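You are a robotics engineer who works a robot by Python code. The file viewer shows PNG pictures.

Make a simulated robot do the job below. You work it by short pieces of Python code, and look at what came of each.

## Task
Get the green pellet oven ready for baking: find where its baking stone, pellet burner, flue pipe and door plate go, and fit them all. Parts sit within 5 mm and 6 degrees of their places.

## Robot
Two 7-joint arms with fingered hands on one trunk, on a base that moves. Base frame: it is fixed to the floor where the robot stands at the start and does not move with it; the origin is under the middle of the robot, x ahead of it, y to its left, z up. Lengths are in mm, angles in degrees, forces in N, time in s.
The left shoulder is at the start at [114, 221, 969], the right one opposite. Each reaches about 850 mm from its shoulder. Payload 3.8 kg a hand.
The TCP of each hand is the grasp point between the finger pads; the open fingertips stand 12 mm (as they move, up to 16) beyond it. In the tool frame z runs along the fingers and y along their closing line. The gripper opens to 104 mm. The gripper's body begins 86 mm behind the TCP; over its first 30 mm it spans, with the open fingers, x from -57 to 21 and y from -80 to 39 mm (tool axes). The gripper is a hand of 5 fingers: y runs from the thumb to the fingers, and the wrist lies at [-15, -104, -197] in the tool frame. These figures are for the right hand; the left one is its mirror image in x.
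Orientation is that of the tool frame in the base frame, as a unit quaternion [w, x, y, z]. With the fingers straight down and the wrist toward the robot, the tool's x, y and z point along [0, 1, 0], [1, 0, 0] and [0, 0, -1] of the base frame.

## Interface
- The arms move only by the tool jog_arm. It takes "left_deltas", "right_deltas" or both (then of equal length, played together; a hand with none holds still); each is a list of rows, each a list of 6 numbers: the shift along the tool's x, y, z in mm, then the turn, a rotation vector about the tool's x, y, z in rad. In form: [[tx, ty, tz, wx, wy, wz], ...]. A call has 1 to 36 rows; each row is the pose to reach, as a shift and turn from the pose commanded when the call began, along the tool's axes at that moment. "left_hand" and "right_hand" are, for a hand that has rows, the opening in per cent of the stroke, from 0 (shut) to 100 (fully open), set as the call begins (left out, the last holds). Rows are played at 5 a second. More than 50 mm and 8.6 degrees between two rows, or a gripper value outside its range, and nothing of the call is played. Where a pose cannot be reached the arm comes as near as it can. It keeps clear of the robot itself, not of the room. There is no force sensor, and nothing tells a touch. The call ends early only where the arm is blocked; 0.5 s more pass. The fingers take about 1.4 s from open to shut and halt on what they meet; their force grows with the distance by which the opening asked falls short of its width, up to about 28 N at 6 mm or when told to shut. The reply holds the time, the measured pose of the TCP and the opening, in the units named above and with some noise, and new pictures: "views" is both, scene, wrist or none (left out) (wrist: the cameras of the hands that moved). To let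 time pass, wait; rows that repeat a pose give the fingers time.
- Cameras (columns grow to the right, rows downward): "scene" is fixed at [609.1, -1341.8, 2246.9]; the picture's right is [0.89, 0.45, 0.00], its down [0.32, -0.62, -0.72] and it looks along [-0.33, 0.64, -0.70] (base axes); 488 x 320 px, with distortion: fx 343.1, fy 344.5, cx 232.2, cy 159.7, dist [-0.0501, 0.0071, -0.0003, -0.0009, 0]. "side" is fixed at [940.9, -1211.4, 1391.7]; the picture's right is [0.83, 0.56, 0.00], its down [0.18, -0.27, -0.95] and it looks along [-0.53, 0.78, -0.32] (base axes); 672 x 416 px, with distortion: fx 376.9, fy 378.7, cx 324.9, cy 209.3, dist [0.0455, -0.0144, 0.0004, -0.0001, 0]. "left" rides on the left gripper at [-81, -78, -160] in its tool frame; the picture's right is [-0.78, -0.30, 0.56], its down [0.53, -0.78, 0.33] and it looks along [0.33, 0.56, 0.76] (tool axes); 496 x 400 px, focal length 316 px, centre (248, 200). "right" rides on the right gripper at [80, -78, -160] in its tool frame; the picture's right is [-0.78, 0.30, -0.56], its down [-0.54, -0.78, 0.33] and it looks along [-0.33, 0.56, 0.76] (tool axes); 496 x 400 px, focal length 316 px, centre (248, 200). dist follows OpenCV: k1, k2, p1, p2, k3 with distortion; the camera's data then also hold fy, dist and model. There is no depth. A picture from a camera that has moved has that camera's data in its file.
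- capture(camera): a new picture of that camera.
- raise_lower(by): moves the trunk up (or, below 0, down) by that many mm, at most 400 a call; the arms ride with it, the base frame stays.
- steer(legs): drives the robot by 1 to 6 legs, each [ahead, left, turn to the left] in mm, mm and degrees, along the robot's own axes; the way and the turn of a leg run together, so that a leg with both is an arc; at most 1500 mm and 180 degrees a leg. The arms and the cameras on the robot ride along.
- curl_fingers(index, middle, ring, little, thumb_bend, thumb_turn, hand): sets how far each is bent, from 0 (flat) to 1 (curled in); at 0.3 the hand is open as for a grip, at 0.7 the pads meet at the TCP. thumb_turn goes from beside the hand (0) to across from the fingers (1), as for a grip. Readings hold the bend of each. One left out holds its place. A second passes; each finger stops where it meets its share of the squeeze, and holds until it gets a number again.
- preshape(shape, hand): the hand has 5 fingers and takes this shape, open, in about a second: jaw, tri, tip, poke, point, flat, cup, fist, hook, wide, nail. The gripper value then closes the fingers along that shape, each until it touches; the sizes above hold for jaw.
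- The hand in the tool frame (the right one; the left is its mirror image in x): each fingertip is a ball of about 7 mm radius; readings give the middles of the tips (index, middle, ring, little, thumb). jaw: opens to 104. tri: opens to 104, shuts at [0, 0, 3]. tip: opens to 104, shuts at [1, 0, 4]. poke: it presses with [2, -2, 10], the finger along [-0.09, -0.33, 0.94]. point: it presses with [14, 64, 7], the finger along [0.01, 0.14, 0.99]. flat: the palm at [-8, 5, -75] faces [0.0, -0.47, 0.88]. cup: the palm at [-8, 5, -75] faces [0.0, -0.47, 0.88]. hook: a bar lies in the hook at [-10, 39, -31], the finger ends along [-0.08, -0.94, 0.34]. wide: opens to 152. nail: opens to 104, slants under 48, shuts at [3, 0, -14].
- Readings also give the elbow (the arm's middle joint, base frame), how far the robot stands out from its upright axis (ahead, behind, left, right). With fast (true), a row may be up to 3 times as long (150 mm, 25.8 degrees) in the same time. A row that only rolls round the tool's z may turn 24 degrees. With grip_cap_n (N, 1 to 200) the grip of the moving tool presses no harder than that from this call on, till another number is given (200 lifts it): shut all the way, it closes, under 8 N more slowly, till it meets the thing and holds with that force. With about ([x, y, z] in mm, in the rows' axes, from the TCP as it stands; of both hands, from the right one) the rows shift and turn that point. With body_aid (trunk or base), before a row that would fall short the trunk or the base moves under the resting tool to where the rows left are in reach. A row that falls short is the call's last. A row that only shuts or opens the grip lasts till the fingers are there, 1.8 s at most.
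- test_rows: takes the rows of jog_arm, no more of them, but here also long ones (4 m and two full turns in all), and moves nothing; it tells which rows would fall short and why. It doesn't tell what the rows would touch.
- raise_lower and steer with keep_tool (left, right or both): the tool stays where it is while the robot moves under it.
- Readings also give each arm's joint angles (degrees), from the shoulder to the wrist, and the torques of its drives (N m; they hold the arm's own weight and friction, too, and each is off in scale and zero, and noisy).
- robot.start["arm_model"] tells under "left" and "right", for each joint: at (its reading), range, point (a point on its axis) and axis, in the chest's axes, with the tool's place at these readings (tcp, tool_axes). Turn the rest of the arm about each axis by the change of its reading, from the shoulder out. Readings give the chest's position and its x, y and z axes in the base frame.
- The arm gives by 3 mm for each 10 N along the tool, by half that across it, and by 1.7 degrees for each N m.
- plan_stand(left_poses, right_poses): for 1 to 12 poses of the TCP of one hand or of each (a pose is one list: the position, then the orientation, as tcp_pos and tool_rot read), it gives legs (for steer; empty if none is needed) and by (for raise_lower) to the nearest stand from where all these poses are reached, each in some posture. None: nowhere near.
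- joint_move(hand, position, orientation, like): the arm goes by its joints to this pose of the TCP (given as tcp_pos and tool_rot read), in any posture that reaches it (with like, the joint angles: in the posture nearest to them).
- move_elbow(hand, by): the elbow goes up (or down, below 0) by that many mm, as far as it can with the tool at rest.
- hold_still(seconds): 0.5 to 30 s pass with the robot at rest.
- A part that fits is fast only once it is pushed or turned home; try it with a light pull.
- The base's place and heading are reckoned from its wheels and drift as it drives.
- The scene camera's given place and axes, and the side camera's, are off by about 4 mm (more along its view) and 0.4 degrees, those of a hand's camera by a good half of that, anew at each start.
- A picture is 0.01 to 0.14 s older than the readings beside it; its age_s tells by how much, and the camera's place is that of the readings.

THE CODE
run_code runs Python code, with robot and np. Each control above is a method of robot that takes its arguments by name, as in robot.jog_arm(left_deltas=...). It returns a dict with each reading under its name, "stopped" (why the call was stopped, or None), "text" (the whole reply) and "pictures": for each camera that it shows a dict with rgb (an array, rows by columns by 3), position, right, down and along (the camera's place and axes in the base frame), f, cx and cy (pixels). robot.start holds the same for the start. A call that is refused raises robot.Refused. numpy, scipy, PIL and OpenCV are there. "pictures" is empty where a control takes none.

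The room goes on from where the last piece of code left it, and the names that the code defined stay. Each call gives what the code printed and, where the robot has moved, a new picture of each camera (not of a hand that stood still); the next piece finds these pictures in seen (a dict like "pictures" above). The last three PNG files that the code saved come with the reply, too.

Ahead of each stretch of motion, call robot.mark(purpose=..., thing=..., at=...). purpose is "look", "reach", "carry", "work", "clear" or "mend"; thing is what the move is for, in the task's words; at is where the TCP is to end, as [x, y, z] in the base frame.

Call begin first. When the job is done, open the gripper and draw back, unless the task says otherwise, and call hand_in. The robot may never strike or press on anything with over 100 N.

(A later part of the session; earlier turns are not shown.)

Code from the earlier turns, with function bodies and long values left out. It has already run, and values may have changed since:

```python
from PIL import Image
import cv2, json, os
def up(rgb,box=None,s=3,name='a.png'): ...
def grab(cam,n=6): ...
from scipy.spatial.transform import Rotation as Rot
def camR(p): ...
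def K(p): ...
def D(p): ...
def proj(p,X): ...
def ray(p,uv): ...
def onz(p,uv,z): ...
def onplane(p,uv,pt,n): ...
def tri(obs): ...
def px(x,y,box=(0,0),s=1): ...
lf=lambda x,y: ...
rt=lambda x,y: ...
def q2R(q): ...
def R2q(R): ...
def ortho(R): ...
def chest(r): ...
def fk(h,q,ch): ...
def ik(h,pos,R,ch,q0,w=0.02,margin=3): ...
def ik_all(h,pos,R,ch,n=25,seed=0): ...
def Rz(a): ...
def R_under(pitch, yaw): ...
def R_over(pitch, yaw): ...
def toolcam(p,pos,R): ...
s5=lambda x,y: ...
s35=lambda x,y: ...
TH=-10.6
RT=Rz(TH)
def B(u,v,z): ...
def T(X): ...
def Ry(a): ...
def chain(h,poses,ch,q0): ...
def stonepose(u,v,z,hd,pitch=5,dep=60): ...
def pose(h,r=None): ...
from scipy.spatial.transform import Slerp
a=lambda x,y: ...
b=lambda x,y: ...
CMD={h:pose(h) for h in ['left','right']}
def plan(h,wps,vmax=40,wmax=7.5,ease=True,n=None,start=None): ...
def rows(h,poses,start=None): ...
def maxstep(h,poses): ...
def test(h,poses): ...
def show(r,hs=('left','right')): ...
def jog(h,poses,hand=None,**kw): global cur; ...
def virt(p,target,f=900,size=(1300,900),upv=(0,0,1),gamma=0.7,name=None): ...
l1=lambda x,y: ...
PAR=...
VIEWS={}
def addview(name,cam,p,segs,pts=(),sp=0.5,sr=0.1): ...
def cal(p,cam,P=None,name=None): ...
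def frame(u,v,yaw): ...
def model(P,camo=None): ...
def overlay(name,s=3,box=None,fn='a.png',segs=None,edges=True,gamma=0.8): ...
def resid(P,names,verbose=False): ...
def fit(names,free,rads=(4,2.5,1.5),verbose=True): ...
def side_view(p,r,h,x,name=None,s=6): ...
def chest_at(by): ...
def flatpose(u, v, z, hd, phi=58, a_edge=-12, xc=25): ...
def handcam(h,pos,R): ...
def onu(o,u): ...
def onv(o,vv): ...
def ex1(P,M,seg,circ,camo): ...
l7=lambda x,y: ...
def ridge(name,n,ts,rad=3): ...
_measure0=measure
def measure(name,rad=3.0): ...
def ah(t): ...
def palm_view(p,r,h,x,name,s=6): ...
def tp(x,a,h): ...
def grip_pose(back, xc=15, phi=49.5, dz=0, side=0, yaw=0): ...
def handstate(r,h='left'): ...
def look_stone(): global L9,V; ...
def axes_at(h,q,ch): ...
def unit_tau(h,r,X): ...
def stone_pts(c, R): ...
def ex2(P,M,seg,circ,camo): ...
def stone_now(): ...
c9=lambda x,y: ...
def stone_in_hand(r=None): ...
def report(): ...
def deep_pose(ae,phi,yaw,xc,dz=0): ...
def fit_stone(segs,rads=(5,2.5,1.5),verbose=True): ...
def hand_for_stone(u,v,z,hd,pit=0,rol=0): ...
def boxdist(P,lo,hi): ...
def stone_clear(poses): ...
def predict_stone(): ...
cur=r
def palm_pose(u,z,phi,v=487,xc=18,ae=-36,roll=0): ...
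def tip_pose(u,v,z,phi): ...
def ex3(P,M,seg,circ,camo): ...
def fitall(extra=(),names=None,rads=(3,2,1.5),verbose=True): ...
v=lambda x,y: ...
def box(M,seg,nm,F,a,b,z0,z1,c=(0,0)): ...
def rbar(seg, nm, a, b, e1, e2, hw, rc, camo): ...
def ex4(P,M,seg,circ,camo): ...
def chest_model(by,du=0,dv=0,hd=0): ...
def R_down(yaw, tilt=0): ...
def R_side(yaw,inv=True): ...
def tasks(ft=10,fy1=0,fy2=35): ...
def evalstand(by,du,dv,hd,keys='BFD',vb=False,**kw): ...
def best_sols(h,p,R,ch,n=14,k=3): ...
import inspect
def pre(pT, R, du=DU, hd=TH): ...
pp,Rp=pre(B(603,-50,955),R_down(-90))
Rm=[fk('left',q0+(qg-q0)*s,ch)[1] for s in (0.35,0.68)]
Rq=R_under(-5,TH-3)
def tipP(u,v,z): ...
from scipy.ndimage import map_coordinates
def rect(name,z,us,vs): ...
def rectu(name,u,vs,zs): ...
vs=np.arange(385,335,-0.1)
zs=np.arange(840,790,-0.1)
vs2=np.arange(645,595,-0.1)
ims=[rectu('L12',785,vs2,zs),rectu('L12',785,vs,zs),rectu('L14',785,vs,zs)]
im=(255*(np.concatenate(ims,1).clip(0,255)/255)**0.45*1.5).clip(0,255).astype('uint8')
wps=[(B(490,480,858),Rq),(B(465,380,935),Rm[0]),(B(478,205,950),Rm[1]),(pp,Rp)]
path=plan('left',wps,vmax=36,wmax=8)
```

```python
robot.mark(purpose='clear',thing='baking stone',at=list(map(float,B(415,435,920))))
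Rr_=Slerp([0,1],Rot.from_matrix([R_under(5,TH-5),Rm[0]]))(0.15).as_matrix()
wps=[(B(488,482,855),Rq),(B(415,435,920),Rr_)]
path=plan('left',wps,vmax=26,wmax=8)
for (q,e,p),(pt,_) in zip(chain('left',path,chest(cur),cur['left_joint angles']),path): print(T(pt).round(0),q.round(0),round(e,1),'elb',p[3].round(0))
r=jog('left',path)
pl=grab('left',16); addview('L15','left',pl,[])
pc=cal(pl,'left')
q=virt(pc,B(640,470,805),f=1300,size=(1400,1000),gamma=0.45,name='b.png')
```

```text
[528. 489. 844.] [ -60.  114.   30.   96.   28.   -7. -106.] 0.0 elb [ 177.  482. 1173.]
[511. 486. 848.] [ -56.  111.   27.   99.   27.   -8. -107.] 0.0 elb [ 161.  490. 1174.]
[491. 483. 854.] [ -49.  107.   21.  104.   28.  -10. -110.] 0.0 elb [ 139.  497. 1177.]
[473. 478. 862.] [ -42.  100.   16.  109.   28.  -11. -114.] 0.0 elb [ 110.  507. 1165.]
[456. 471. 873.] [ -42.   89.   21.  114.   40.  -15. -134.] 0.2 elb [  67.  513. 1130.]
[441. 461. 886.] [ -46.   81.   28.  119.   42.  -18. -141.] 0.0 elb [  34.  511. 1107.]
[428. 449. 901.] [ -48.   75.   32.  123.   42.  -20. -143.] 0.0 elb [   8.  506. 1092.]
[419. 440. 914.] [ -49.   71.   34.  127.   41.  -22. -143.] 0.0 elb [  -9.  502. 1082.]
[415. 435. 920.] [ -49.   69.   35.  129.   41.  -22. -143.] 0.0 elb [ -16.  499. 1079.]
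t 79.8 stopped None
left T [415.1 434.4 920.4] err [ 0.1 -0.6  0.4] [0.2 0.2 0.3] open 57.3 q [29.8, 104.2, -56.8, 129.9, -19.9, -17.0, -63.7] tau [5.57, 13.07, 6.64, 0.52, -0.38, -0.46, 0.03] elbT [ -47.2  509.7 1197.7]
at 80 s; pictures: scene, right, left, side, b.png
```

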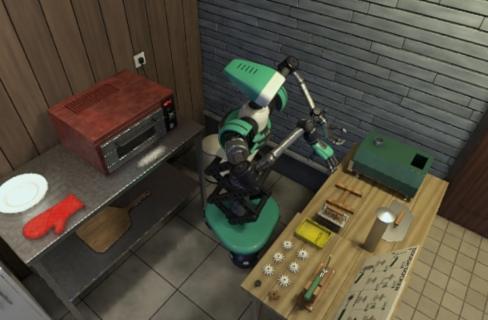

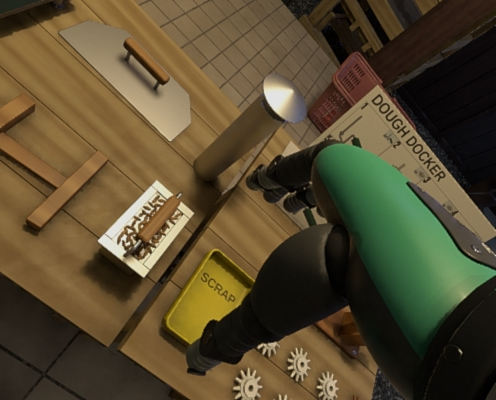

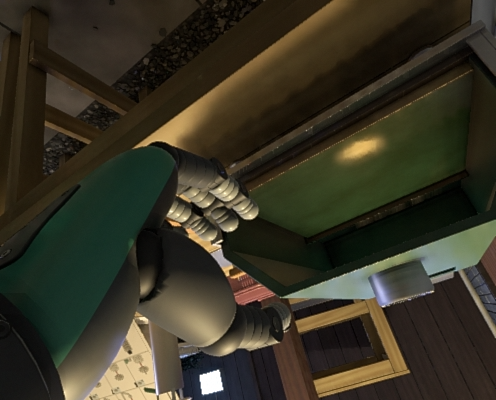

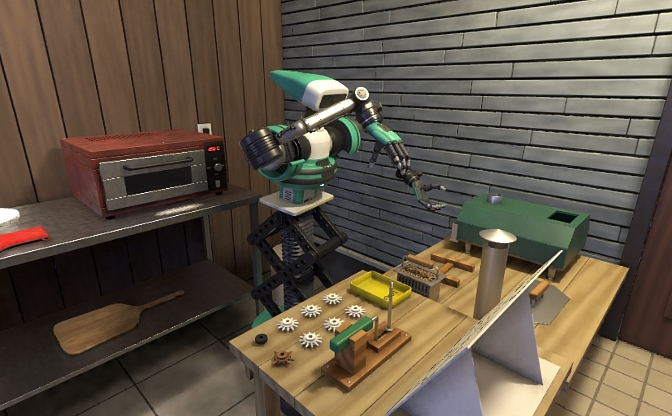

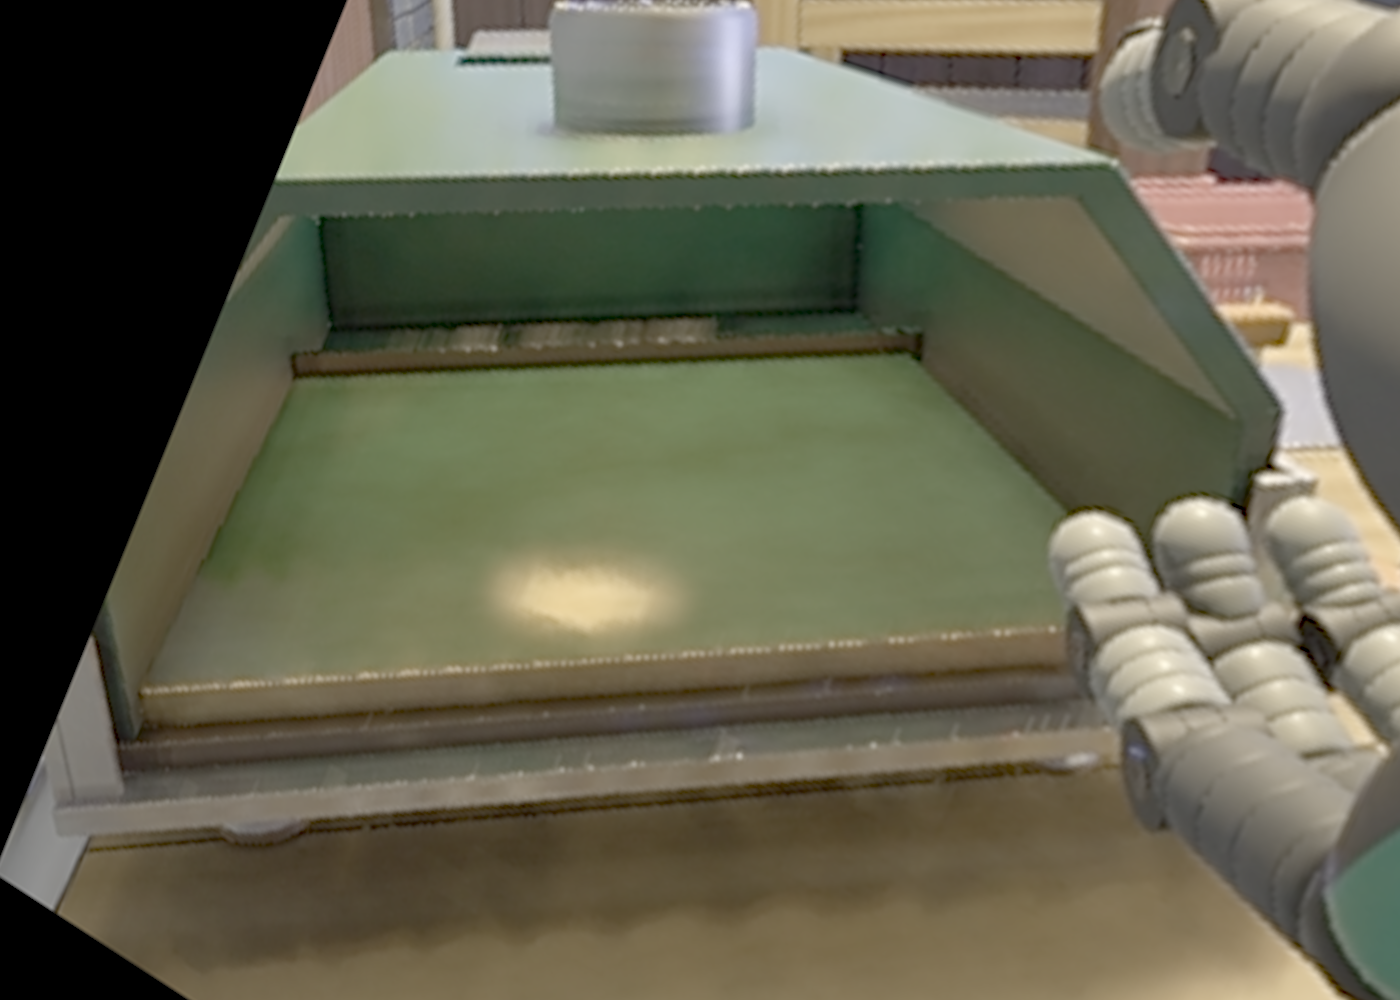

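```python
wps=[(B(450,350,940),Rm[0]),(B(472,205,950),Rm[1]),(pp,Rp)]
path=plan('left',wps,vmax=42,wmax=8)
for (q,e,p),(pt,_) in zip(chain('left',path,chest(cur),cur['left_joint angles']),path): print(T(pt).round(0),q.round(0),round(e,1),'elb',p[3].round(0))
test('left',path);
```

```text
[417. 432. 921.] [ 30. 104. -57. 130. -19. -17. -62.] 0.0 elb [  49.  510. 1194.]
[422. 425. 924.] [ 30. 102. -55. 131. -14. -20. -61.] 0.0 elb [  52.  511. 1188.]
[428. 414. 928.] [ 30. 100. -54. 133.  -9. -24. -60.] 0.0 elb [  57.  513. 1176.]
[434. 402. 931.] [ 31.  97. -53. 134.  -4. -28. -58.] 0.0 elb [  63.  514. 1162.]
[439. 388. 934.] [ 32.  93. -52. 136.  -1. -33. -56.] 0.0 elb [  71.  514. 1145.]
[444. 374. 937.] [ 33.  89. -51. 137.   2. -38. -53.] 0.0 elb [  80.  512. 1126.]
[448. 358. 939.] [ 33.  84. -50. 138.   4. -44. -49.] 0.0 elb [  91.  509. 1105.]
[452. 342. 941.] [ 36.  79. -49. 138.  10. -50. -48.] 0.0 elb [ 104.  503. 1086.]
[455. 323. 943.] [ 39.  74. -48. 138.  18. -55. -49.] 0.0 elb [ 119.  496. 1070.]
[458. 303. 944.] [ 42.  69. -47. 137.  26. -60. -48.] 0.0 elb [ 137.  486. 1054.]
[462. 281. 946.] [ 45.  63. -47. 136.  31. -65. -46.] 0.0 elb [ 157.  473. 1039.]
[465. 258. 947.] [ 48.  58. -46. 134.  36. -70. -43.] 0.0 elb [ 177.  457. 1025.]
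[468. 234. 949.] [ 50.  52. -46. 132.  40. -74. -39.] 0.0 elb [ 195.  440. 1014.]
[471. 210. 950.] [ 51.  47. -45. 129.  43. -76. -35.] 0.0 elb [ 212.  422. 1005.]
[472. 184. 951.] [ 54.  42. -45. 125.  49. -80. -34.] 0.0 elb [ 231.  402. 1001.]
[467. 157. 952.] [ 56.  37. -45. 121.  55. -84. -32.] 0.0 elb [247. 381. 999.]
[456. 127. 953.] [ 58.  33. -45. 118.  60. -86. -30.] 0.0 elb [260. 361. 996.]
[442.  95. 954.] [ 58.  28. -45. 115.  64. -88. -27.] 0.0 elb [269. 341. 992.]
[425.  62. 954.] [ 58.  24. -45. 113.  68. -90. -24.] 0.0 elb [276. 321. 986.]
[412.  37. 955.] [ 58.  21. -46. 111.  71. -90. -21.] 0.0 elb [279. 305. 981.]
[405.  25. 955.] [ 58.  19. -46. 110.  72. -90. -20.] 0.0 elb [279. 298. 979.]
test 21 [36.9  7.6] every row is in reach
left fingertips at the last pose, as now bent (base frame): [[398.0, -86.0, 951.0], [415.0, -86.0, 951.0], [432.0, -86.0, 955.0], [447.0, -88.0, 967.0], [404.0, -14.0, 952.0]]
at 80 s; pictures: scene, side
```

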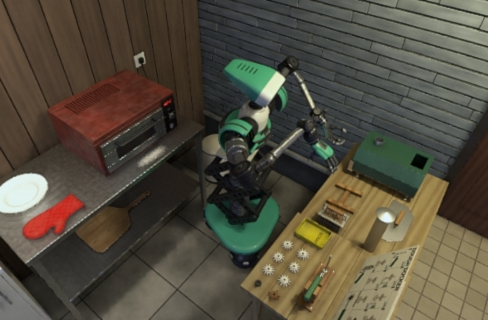

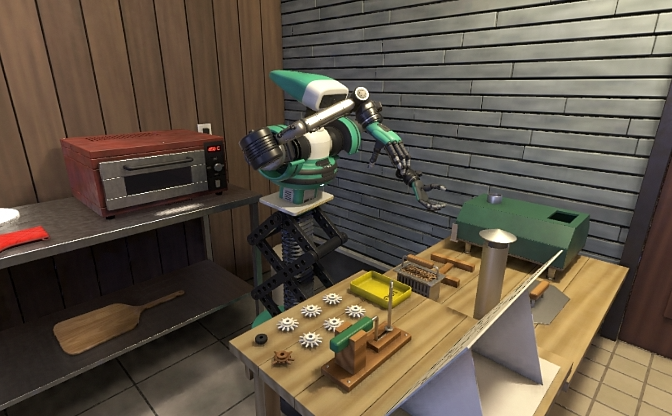

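```python
robot.mark(purpose='reach',thing='pellet burner',at=list(map(float,B(605,-53,857))))
r=jog('left',path)
print(r['stands out'], r['robot x, y, heading'])
pl=grab('left',12); addview('L16','left',pl,[])
Image.fromarray((255*(np.asarray(pl['rgb'])/255.)**0.7).astype('uint8')).resize((1240,1000),Image.BICUBIC).save('a.png')
```

```text
t 84.4 stopped None
left T [406.2  26.2 955.1] err [0.9 1.2 0.1] [ 0.2 -0.3  0.1] open 57.3 q [56.3, 18.1, -44.1, 110.7, 70.4, -91.8, -20.5] tau [13.92, -2.19, 6.0, 3.94, 0.27, 0.96, -0.02] elbT [216.4 339.  972.3]
[542.0, 317.0, 360.0, 525.0] [0.4, 0.5, -0.1]
at 84 s; pictures: scene, left, side, a.png
```

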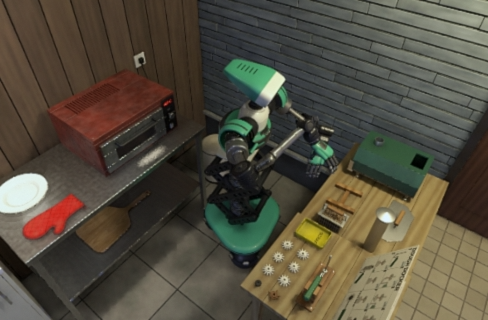

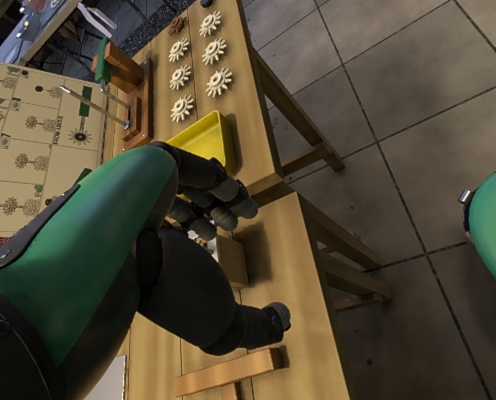

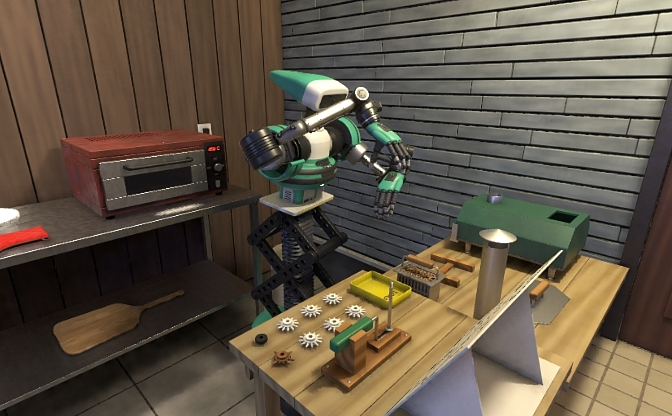

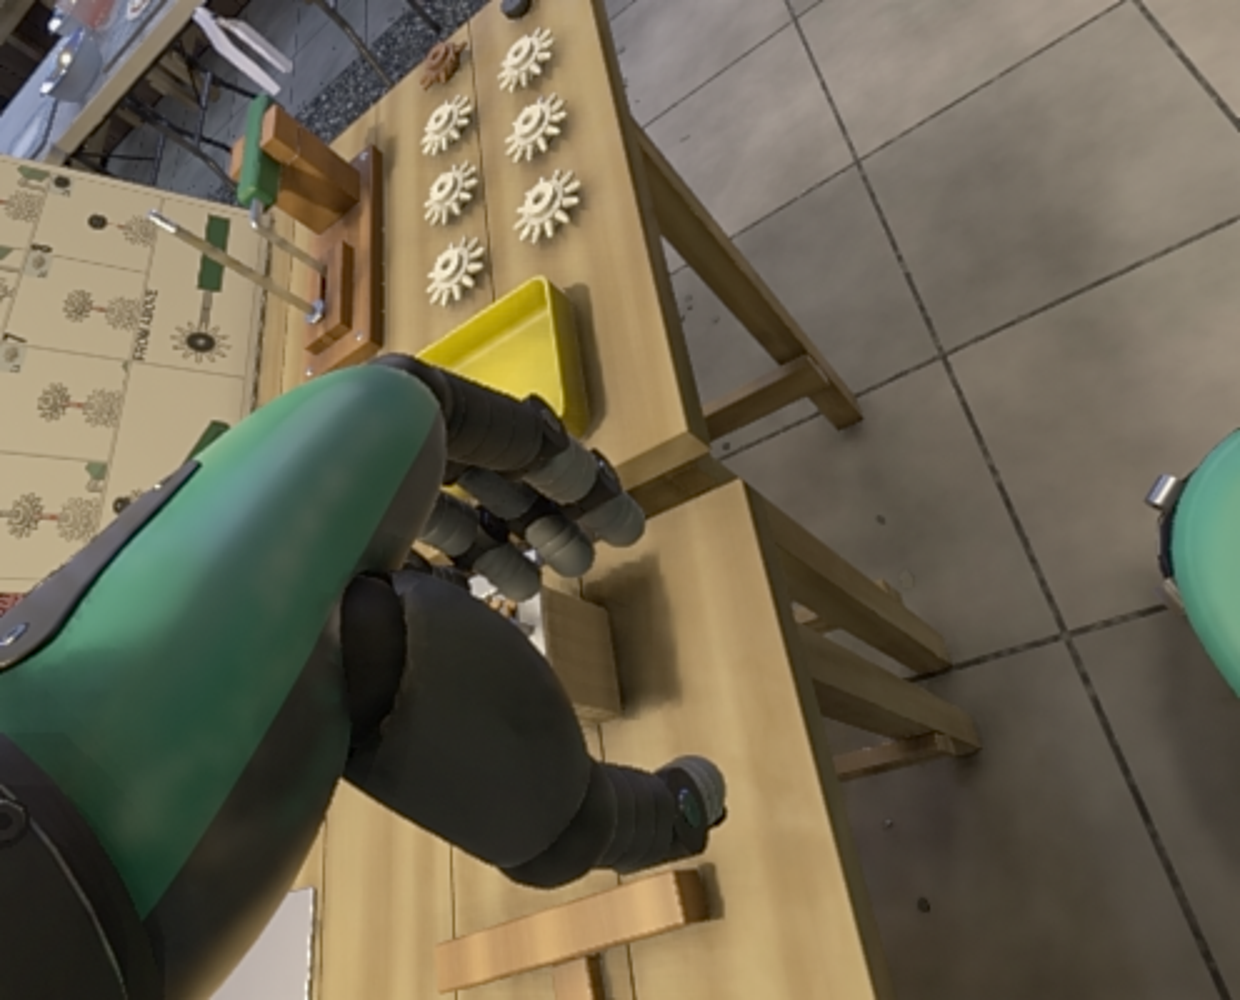

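```python
def oven_d(X):
    u,v,z=T(X); a=abs(v-485.9)
    du_=max(530-u,u-909,0)
    poly=np.array([[0,780],[146,780],[146,869],[95,929],[0,929]],np.float32)
    d2=max(-cv2.pointPolygonTest(poly,(float(a),float(z)),True),0)
    dc=np.hypot(max(np.hypot(u-609,v-486)-27,0),max(z-960,0))
    return min(np.hypot(du_,d2),dc)
def arm_clear(pts):
    sh,el,wr=pts[1],pts[3],pts[5]
    return round(oven_d(el)-70), round(min(oven_d(el+(wr-el)*t) for t in np.linspace(0.2,1,9))-40)
def sim(wps,ch,q,start,vmax=45,wmax=8,every=2):
    path=plan('left',wps,vmax=vmax,wmax=wmax,start=start); o=chain('left',path,ch,q)
    for i,((q_,e,p),(pt,_)) in enumerate(zip(o,path)):
        if i%every==0 or i==len(o)-1: print(T(pt).round(0),q_.round(0),round(e,1),'elb',T(p[3]).round(0),arm_clear(p))
    return o[-1][0]
qn=np.array(cur['left_joint angles'])
for by in(150,230):
    print('by',by)
    ch_=chest_model(by,200,0,TH)
    q1,e=ik('left',B(603,-50,955),R_down(-90),ch_,qn,w=0.05); print(q1.round(0),T(fk('left',q1,ch_)[2][3]))
    q2=sim([(B(603,-53,857),R_down(-90))],ch_,q1,(B(603,-50,955),R_down(-90)))
    q3=sim([(B(606,-45,960),R_down(-90)),(B(740,230,1065),R_down(-45)),(B(850,481,1070),R_down(0)),(B(850,481,971),R_down(0))],ch_,q2,(B(603,-53,857),R_down(-90)))
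```

```text
by 150
[ 56.  18. -44. 110.  71. -91. -21.] [473.9 291.8 975.2]
[603. -50. 944.] [ 55.  18. -45. 110.  70. -90. -22.] 0.0 elb [470. 294. 971.] (48, 123)
[603. -52. 891.] [ 49.  20. -48. 109.  66. -85. -26.] 0.0 elb [450. 301. 952.] (45, 106)
[603. -53. 857.] [ 47.  21. -49. 107.  64. -81. -29.] 0.0 elb [439. 304. 942.] (48, 99)
[603. -53. 875.] [ 48.  20. -48. 108.  65. -83. -27.] 0.0 elb [445. 302. 947.] (46, 103)
[605. -46. 953.] [ 56.  19. -44. 110.  71. -91. -22.] 0.0 elb [473. 295. 975.] (48, 124)
[622. -13. 998.] [ 59.  22. -39. 113.  71. -95. -12.] 0.0 elb [479. 312. 992.] (43, 123)
[ 660.   65. 1034.] [ 60.  29. -30. 112.  73. -98.  -9.] 0.0 elb [ 472.  351. 1010.] (38, 109)
[ 707.  160. 1057.] [ 62.  37. -23. 105.  74. -99. -10.] 0.0 elb [ 458.  388. 1030.] (54, 112)
[ 747.  246. 1066.] [ 63.  42. -19.  96.  71. -98. -12.] 0.0 elb [ 447.  411. 1046.] (73, 124)
[ 792.  348. 1068.] [ 68.  46. -19.  81.  65. -95. -15.] 0.0 elb [ 444.  424. 1068.] (93, 139)
[ 834.  443. 1070.] [ 77.  45. -22.  61.  57. -89. -18.] 0.0 elb [ 458.  421. 1100.] (116, 152)
[ 850.  481. 1069.] [ 82.  44. -24.  54.  49. -85. -10.] 0.0 elb [ 465.  416. 1114.] (126, 160)
[850. 481. 991.] [ 69.  46. -22.  59.  51. -78.  -9.] 0.0 elb [ 446.  424. 1072.] (96, 118)
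[850. 481. 971.] [ 66.  46. -22.  59.  52. -76.  -9.] 0.0 elb [ 442.  425. 1063.] (91, 107)
by 230
[ 46.  20. -49. 103.  67. -82. -30.] [ 431.9  301.3 1038.9]
[603. -50. 944.] [ 45.  20. -50. 103.  66. -81. -31.] 0.0 elb [ 429.  302. 1036.] (102, 159)
[603. -52. 891.] [ 41.  21. -52.  99.  64. -75. -36.] 0.0 elb [ 413.  302. 1021.] (103, 150)
[603. -53. 857.] [ 39.  20. -53.  95.  63. -72. -39.] 0.0 elb [ 405.  300. 1014.] (106, 147)
[603. -53. 875.] [ 40.  20. -53.  97.  63. -73. -37.] 0.0 elb [ 410.  301. 1018.] (105, 148)
[605. -46. 953.] [ 46.  21. -49. 103.  67. -82. -31.] 0.0 elb [ 431.  304. 1039.] (102, 160)
[622. -13. 998.] [ 47.  25. -44. 108.  67. -85. -20.] 0.0 elb [ 433.  325. 1052.] (100, 158)
[ 660.   65. 1034.] [ 48.  33. -35. 109.  69. -87. -16.] 0.0 elb [ 424.  364. 1070.] (108, 156)
[ 707.  160. 1057.] [ 49.  40. -27. 103.  71. -87. -16.] 0.0 elb [ 412.  398. 1090.] (129, 167)
[ 747.  246. 1066.] [ 51.  44. -23.  94.  70. -86. -16.] 0.0 elb [ 405.  417. 1106.] (147, 180)
[ 792.  348. 1068.] [ 55.  46. -22.  79.  66. -83. -18.] 0.0 elb [ 409.  425. 1126.] (161, 191)
[ 834.  443. 1070.] [ 66.  44. -24.  58.  59. -78. -20.] 0.0 elb [ 432.  417. 1157.] (178, 201)
[ 850.  481. 1069.] [ 70.  43. -26.  50.  51. -74. -12.] 0.0 elb [ 442.  411. 1170.] (187, 208)
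[850. 481. 991.] [ 62.  43. -25.  49.  52. -66. -13.] 0.0 elb [ 432.  409. 1139.] (162, 163)
[850. 481. 971.] [ 60.  42. -25.  48.  53. -64. -13.] 0.0 elb [ 431.  407. 1132.] (156, 151)
at 84 s; pictures: none, as the robot has not moved
```

```python
r=robot.steer(legs=[[199.3,-18.5,TH]]); cur=r
print(r['stopped'],r['robot x, y, heading'],T([*r['robot x, y, heading'][:2],0]),r['chest position'])
CMD['left']=pose('left'); CMD['right']=pose('right'); show(r)
print(np.degrees(T(Rot.from_matrix(pose('left')[1]@R_down(-90).T).as_rotvec())))
pl=grab('left',16); pr=grab('right',16); addview('L17','left',pl,[]); addview('R17','right',pr,[])
allseg=['bn','bf','bl','br','bh1','bh2','tn']
overlay('L17',s=2.5,fn='a.png',segs=allseg,edges=False)
overlay('R17',s=2.5,fn='b.png',segs=['db','dt','dl','dr','dsl','dsr','dh1','dh2','fl','fr','fc','obr','osr','otr','ovfr']+allseg,edges=False)
```

```text
None [199.3, -34.5, -10.7] [202.2   2.8   0. ] [209.2, -39.5, 1151.7]
t 87.1 stopped None
left T [604.1 -49.2 954.4] err [0. 0. 0.] [0. 0. 0.] open 57.3 q [56.3, 18.1, -44.1, 110.6, 70.5, -91.8, -20.5] tau [14.36, -2.44, 6.14, 3.45, 0.42, 0.78, 0.04] elbT [476.  290.5 975.1]
right T [ 665.8 -173.8 1139.5] err [0. 0. 0.] [0. 0. 0.] open 103.6 q [118.4, 58.6, -77.6, 119.2, -98.5, 92.5, -120.5] tau [10.23, -0.92, 7.66, -1.77, -0.64, -0.28, 0.22] elbT [ 413.7 -455.8 1215.2]
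[ 0.2 -0.1  0.2]
at 87 s; pictures: scene, right, left, side, a.png, b.png
```

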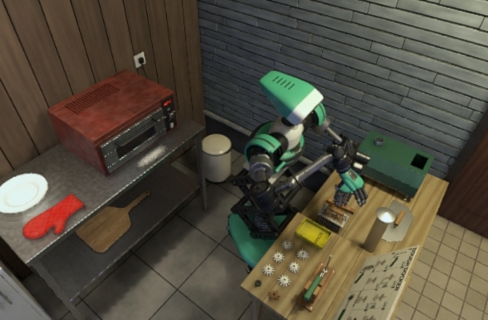

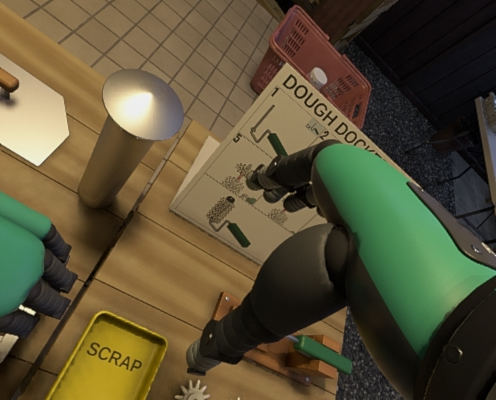

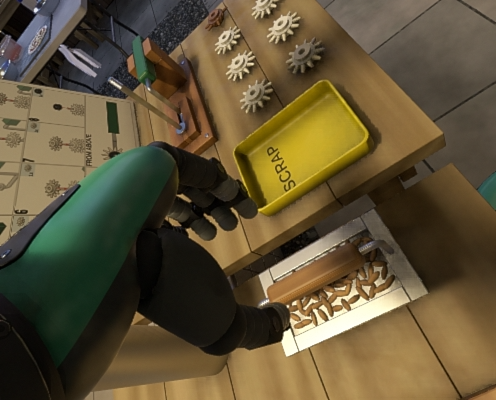

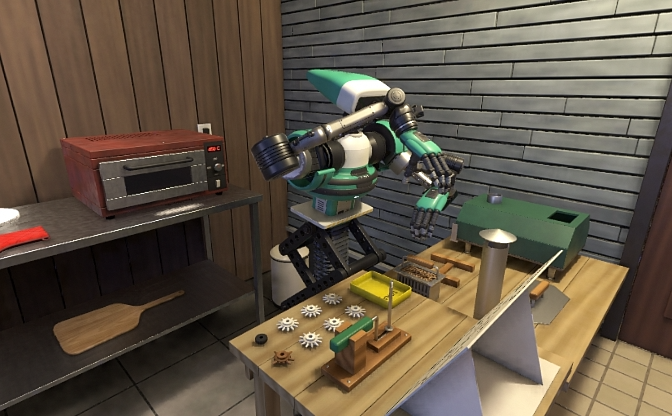

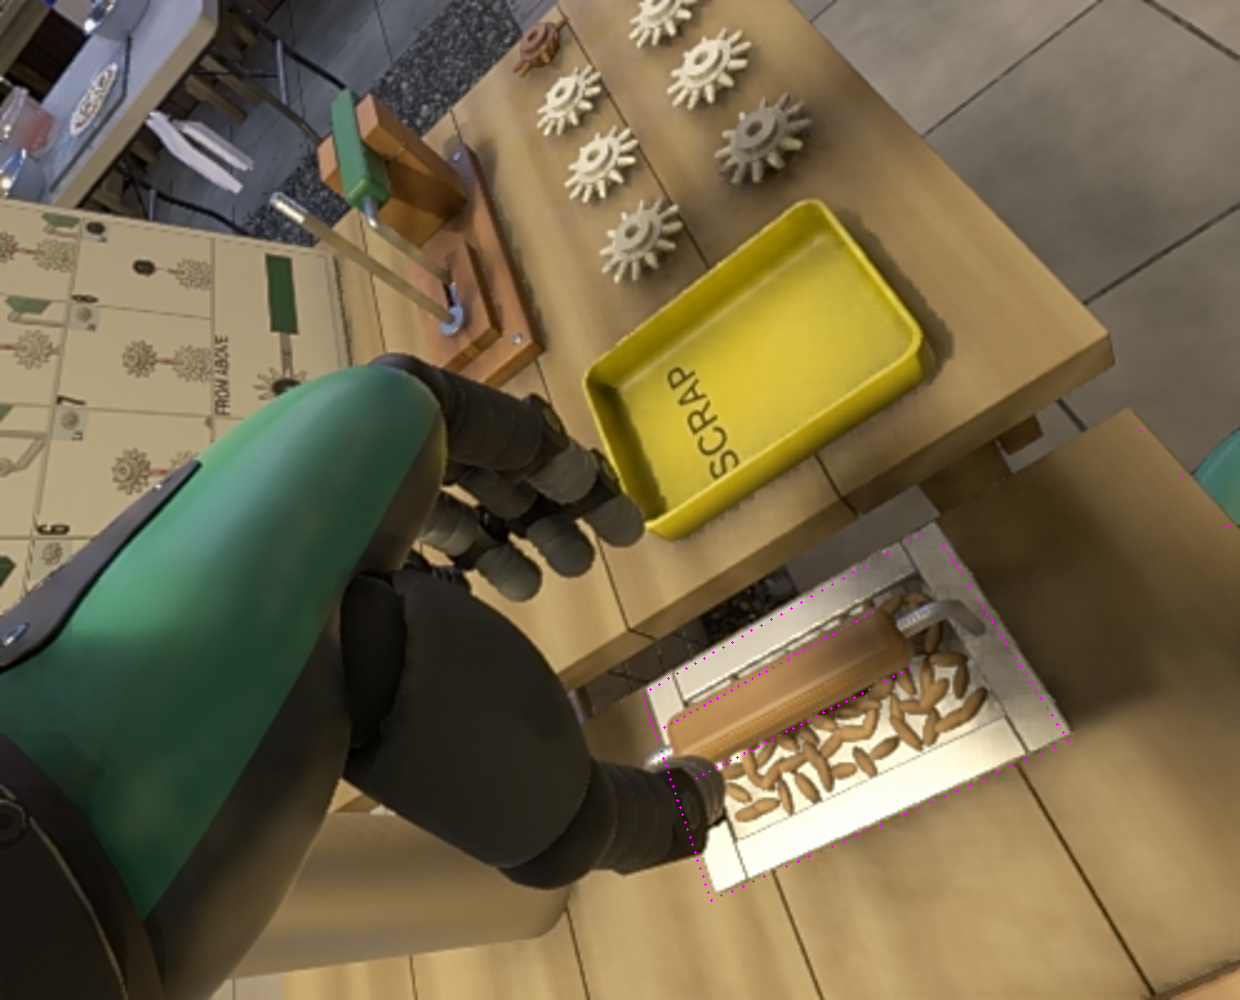

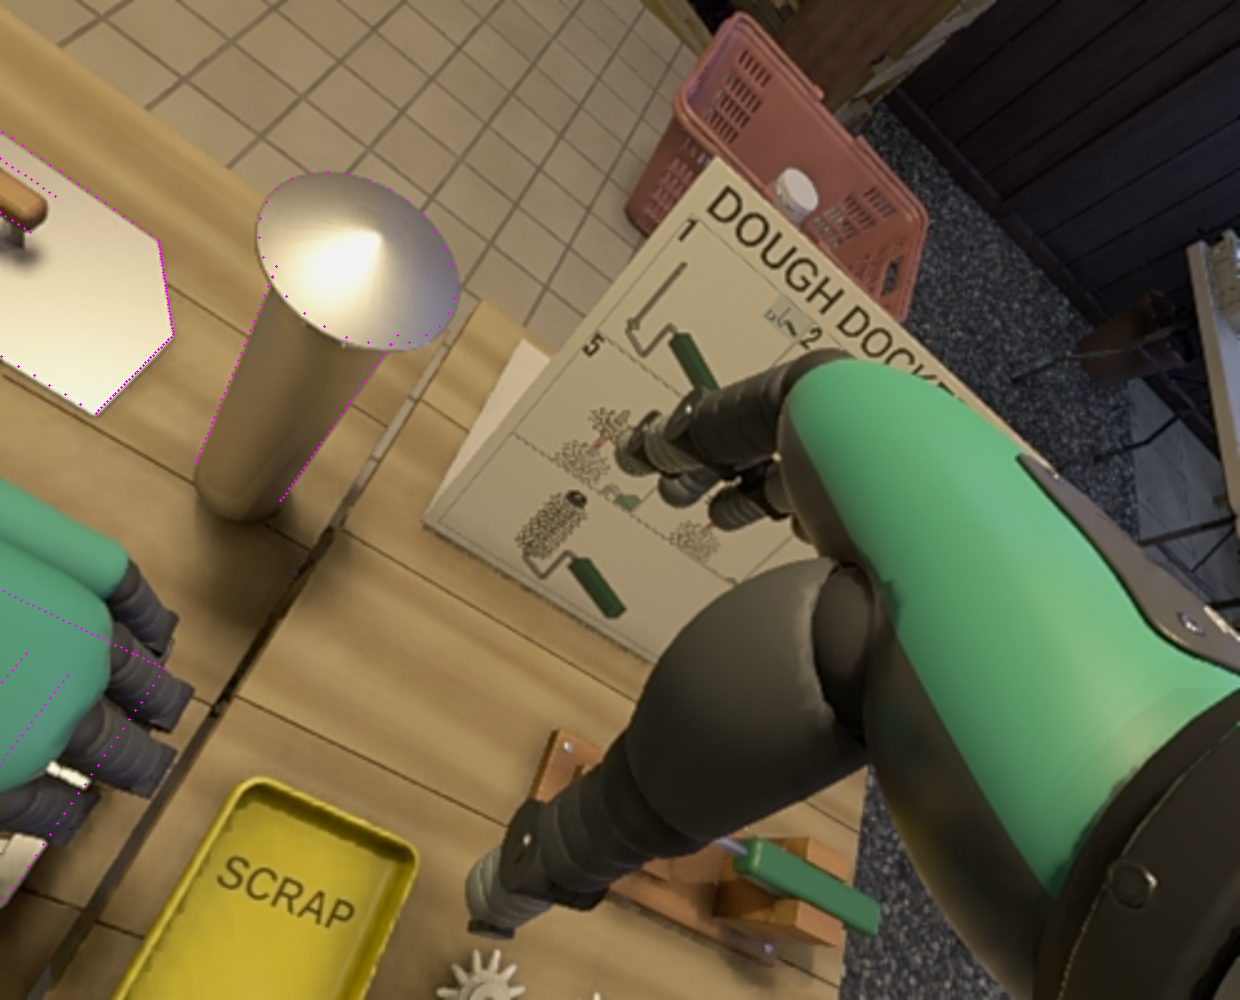

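```python
KEEP1=dict(PAR)
print({k:round(PAR[k],1) for k in PAR if k.startswith('b') and '_' not in k})
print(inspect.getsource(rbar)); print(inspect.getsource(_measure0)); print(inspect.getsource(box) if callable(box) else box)
VIEWS['L17']['segs']=[('bn',0.05,0.95),('bf',0.78,0.97),('bf',0.03,0.22),('bl',0.05,0.95),('br',0.05,0.95),('bh1',0.15,0.85),('bh2',0.15,0.85),('tn',0.01,0.1)]
fit(['L17'],['bu','bv','by','bz','bhz','bhw'],rads=(5,3,1.5))
overlay('L17',s=6,box=(240,190,445,375),fn='a.png')
```

```text
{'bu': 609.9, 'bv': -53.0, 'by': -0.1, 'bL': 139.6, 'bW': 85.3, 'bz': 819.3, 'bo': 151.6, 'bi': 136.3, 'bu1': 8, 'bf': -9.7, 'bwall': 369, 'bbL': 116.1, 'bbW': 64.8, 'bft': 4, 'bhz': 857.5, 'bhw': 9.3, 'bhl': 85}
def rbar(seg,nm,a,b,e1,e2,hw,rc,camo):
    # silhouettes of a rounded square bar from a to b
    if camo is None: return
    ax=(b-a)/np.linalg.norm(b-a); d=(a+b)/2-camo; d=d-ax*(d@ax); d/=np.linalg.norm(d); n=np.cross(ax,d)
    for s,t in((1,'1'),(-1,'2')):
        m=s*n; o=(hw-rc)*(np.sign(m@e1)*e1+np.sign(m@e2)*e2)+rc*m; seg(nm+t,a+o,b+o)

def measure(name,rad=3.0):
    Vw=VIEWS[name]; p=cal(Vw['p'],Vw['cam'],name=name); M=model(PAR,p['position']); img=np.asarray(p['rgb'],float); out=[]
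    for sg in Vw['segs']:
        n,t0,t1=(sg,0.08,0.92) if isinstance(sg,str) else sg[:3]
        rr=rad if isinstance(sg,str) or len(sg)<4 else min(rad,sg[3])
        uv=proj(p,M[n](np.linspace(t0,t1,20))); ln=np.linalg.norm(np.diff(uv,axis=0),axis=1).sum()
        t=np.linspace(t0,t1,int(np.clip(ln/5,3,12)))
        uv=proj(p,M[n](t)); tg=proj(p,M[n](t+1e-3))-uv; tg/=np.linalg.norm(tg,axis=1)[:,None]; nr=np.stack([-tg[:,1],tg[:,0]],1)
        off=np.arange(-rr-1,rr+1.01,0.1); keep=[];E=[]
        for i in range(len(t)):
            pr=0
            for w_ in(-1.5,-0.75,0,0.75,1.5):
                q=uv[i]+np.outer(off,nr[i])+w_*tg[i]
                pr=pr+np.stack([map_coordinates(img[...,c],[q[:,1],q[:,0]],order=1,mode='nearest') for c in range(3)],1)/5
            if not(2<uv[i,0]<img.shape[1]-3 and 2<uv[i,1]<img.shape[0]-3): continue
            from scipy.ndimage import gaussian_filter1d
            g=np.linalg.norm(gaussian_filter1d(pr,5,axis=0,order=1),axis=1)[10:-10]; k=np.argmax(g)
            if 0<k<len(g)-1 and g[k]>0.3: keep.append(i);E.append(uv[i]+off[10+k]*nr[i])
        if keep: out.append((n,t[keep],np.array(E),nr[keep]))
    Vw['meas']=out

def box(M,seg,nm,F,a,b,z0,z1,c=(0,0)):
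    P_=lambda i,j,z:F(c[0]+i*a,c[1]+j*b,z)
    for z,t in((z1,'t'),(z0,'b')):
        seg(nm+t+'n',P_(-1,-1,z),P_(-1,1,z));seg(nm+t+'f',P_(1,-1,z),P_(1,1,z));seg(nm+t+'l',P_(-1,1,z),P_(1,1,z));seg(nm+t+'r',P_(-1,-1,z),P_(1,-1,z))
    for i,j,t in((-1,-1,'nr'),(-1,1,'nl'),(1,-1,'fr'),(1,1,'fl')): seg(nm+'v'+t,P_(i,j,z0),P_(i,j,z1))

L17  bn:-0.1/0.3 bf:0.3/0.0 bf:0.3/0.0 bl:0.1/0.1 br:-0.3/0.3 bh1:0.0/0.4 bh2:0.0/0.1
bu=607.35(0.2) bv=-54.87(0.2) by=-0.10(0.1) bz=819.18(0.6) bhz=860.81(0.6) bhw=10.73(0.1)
at 87 s; pictures: a.png
```

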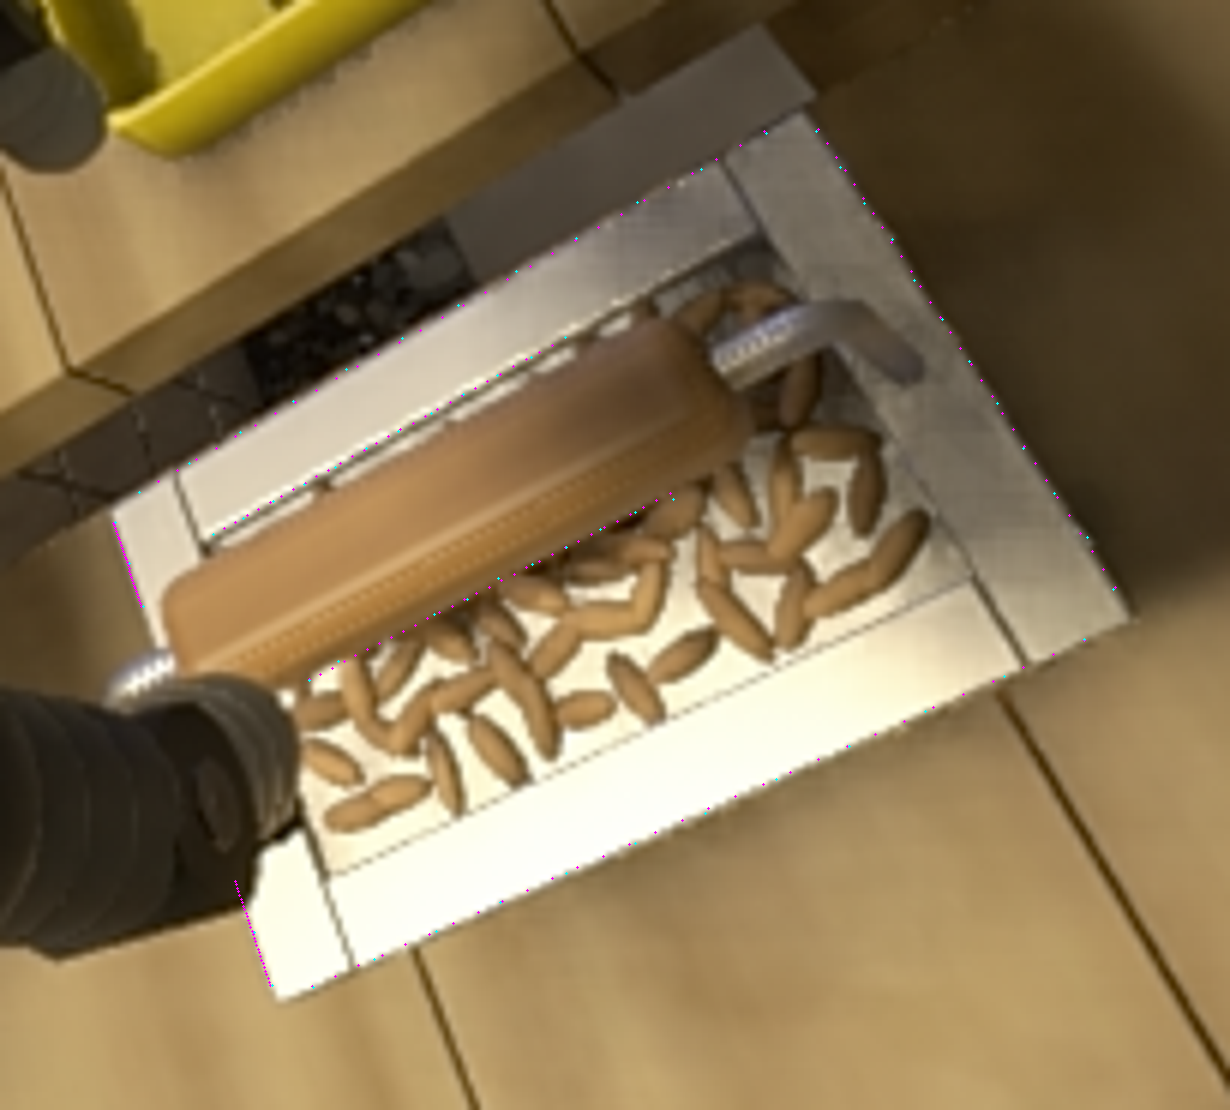

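```python
G=B(606.9,-54.9,857)
path=plan('left',[(B(606.5,-54.2,900),R_down(-90.1)),(G,R_down(-90.1))],vmax=28)
r=jog('left',path)
tauE=np.array(r['left_joint torques'])
pl=grab('left',8); addview('L18','left',pl,[])
overlay('L18',s=2.5,fn='a.png',segs=allseg,edges=False)
r=jog('left',[CMD['left']],hand=0)
print(r['left_bend'],r['left_fingertips'])
pl=grab('left',12); addview('L19','left',pl,[])
overlay('L19',s=2.5,fn='b.png',segs=allseg,edges=False)
```

```text
t 88.6 stopped None
left T [607.2 -55.1 858.1] err [ 0.3 -0.2  1.1] [ 0.2 -0.1  0.3] open 57.3 q [47.4, 20.4, -49.5, 106.8, 64.0, -81.6, -28.3] tau [12.96, -2.25, 5.78, 4.83, 0.37, 0.88, 0.02] elbT [445.7 299.9 939.4]
t 91.1 stopped None
left T [607.7 -55.1 858.6] err [ 0.8 -0.2  1.6] [ 0.2 -0.2  0.1] open 10.6 q [47.5, 20.4, -49.4, 106.8, 64.0, -81.6, -28.4] tau [12.87, -3.16, 5.36, 4.7, 0.63, 0.35, 0.11] elbT [445.7 299.9 939.4]
[0.67, 0.67, 0.67, 0.7, 0.62, 1.0] [[-9.0, 11.4, 4.3], [11.4, 10.8, 4.1], [26.8, 11.8, -0.2], [42.3, 9.1, -13.4], [-1.2, -16.9, 2.9]]
at 91 s; pictures: scene, left, side, a.png, b.png
```

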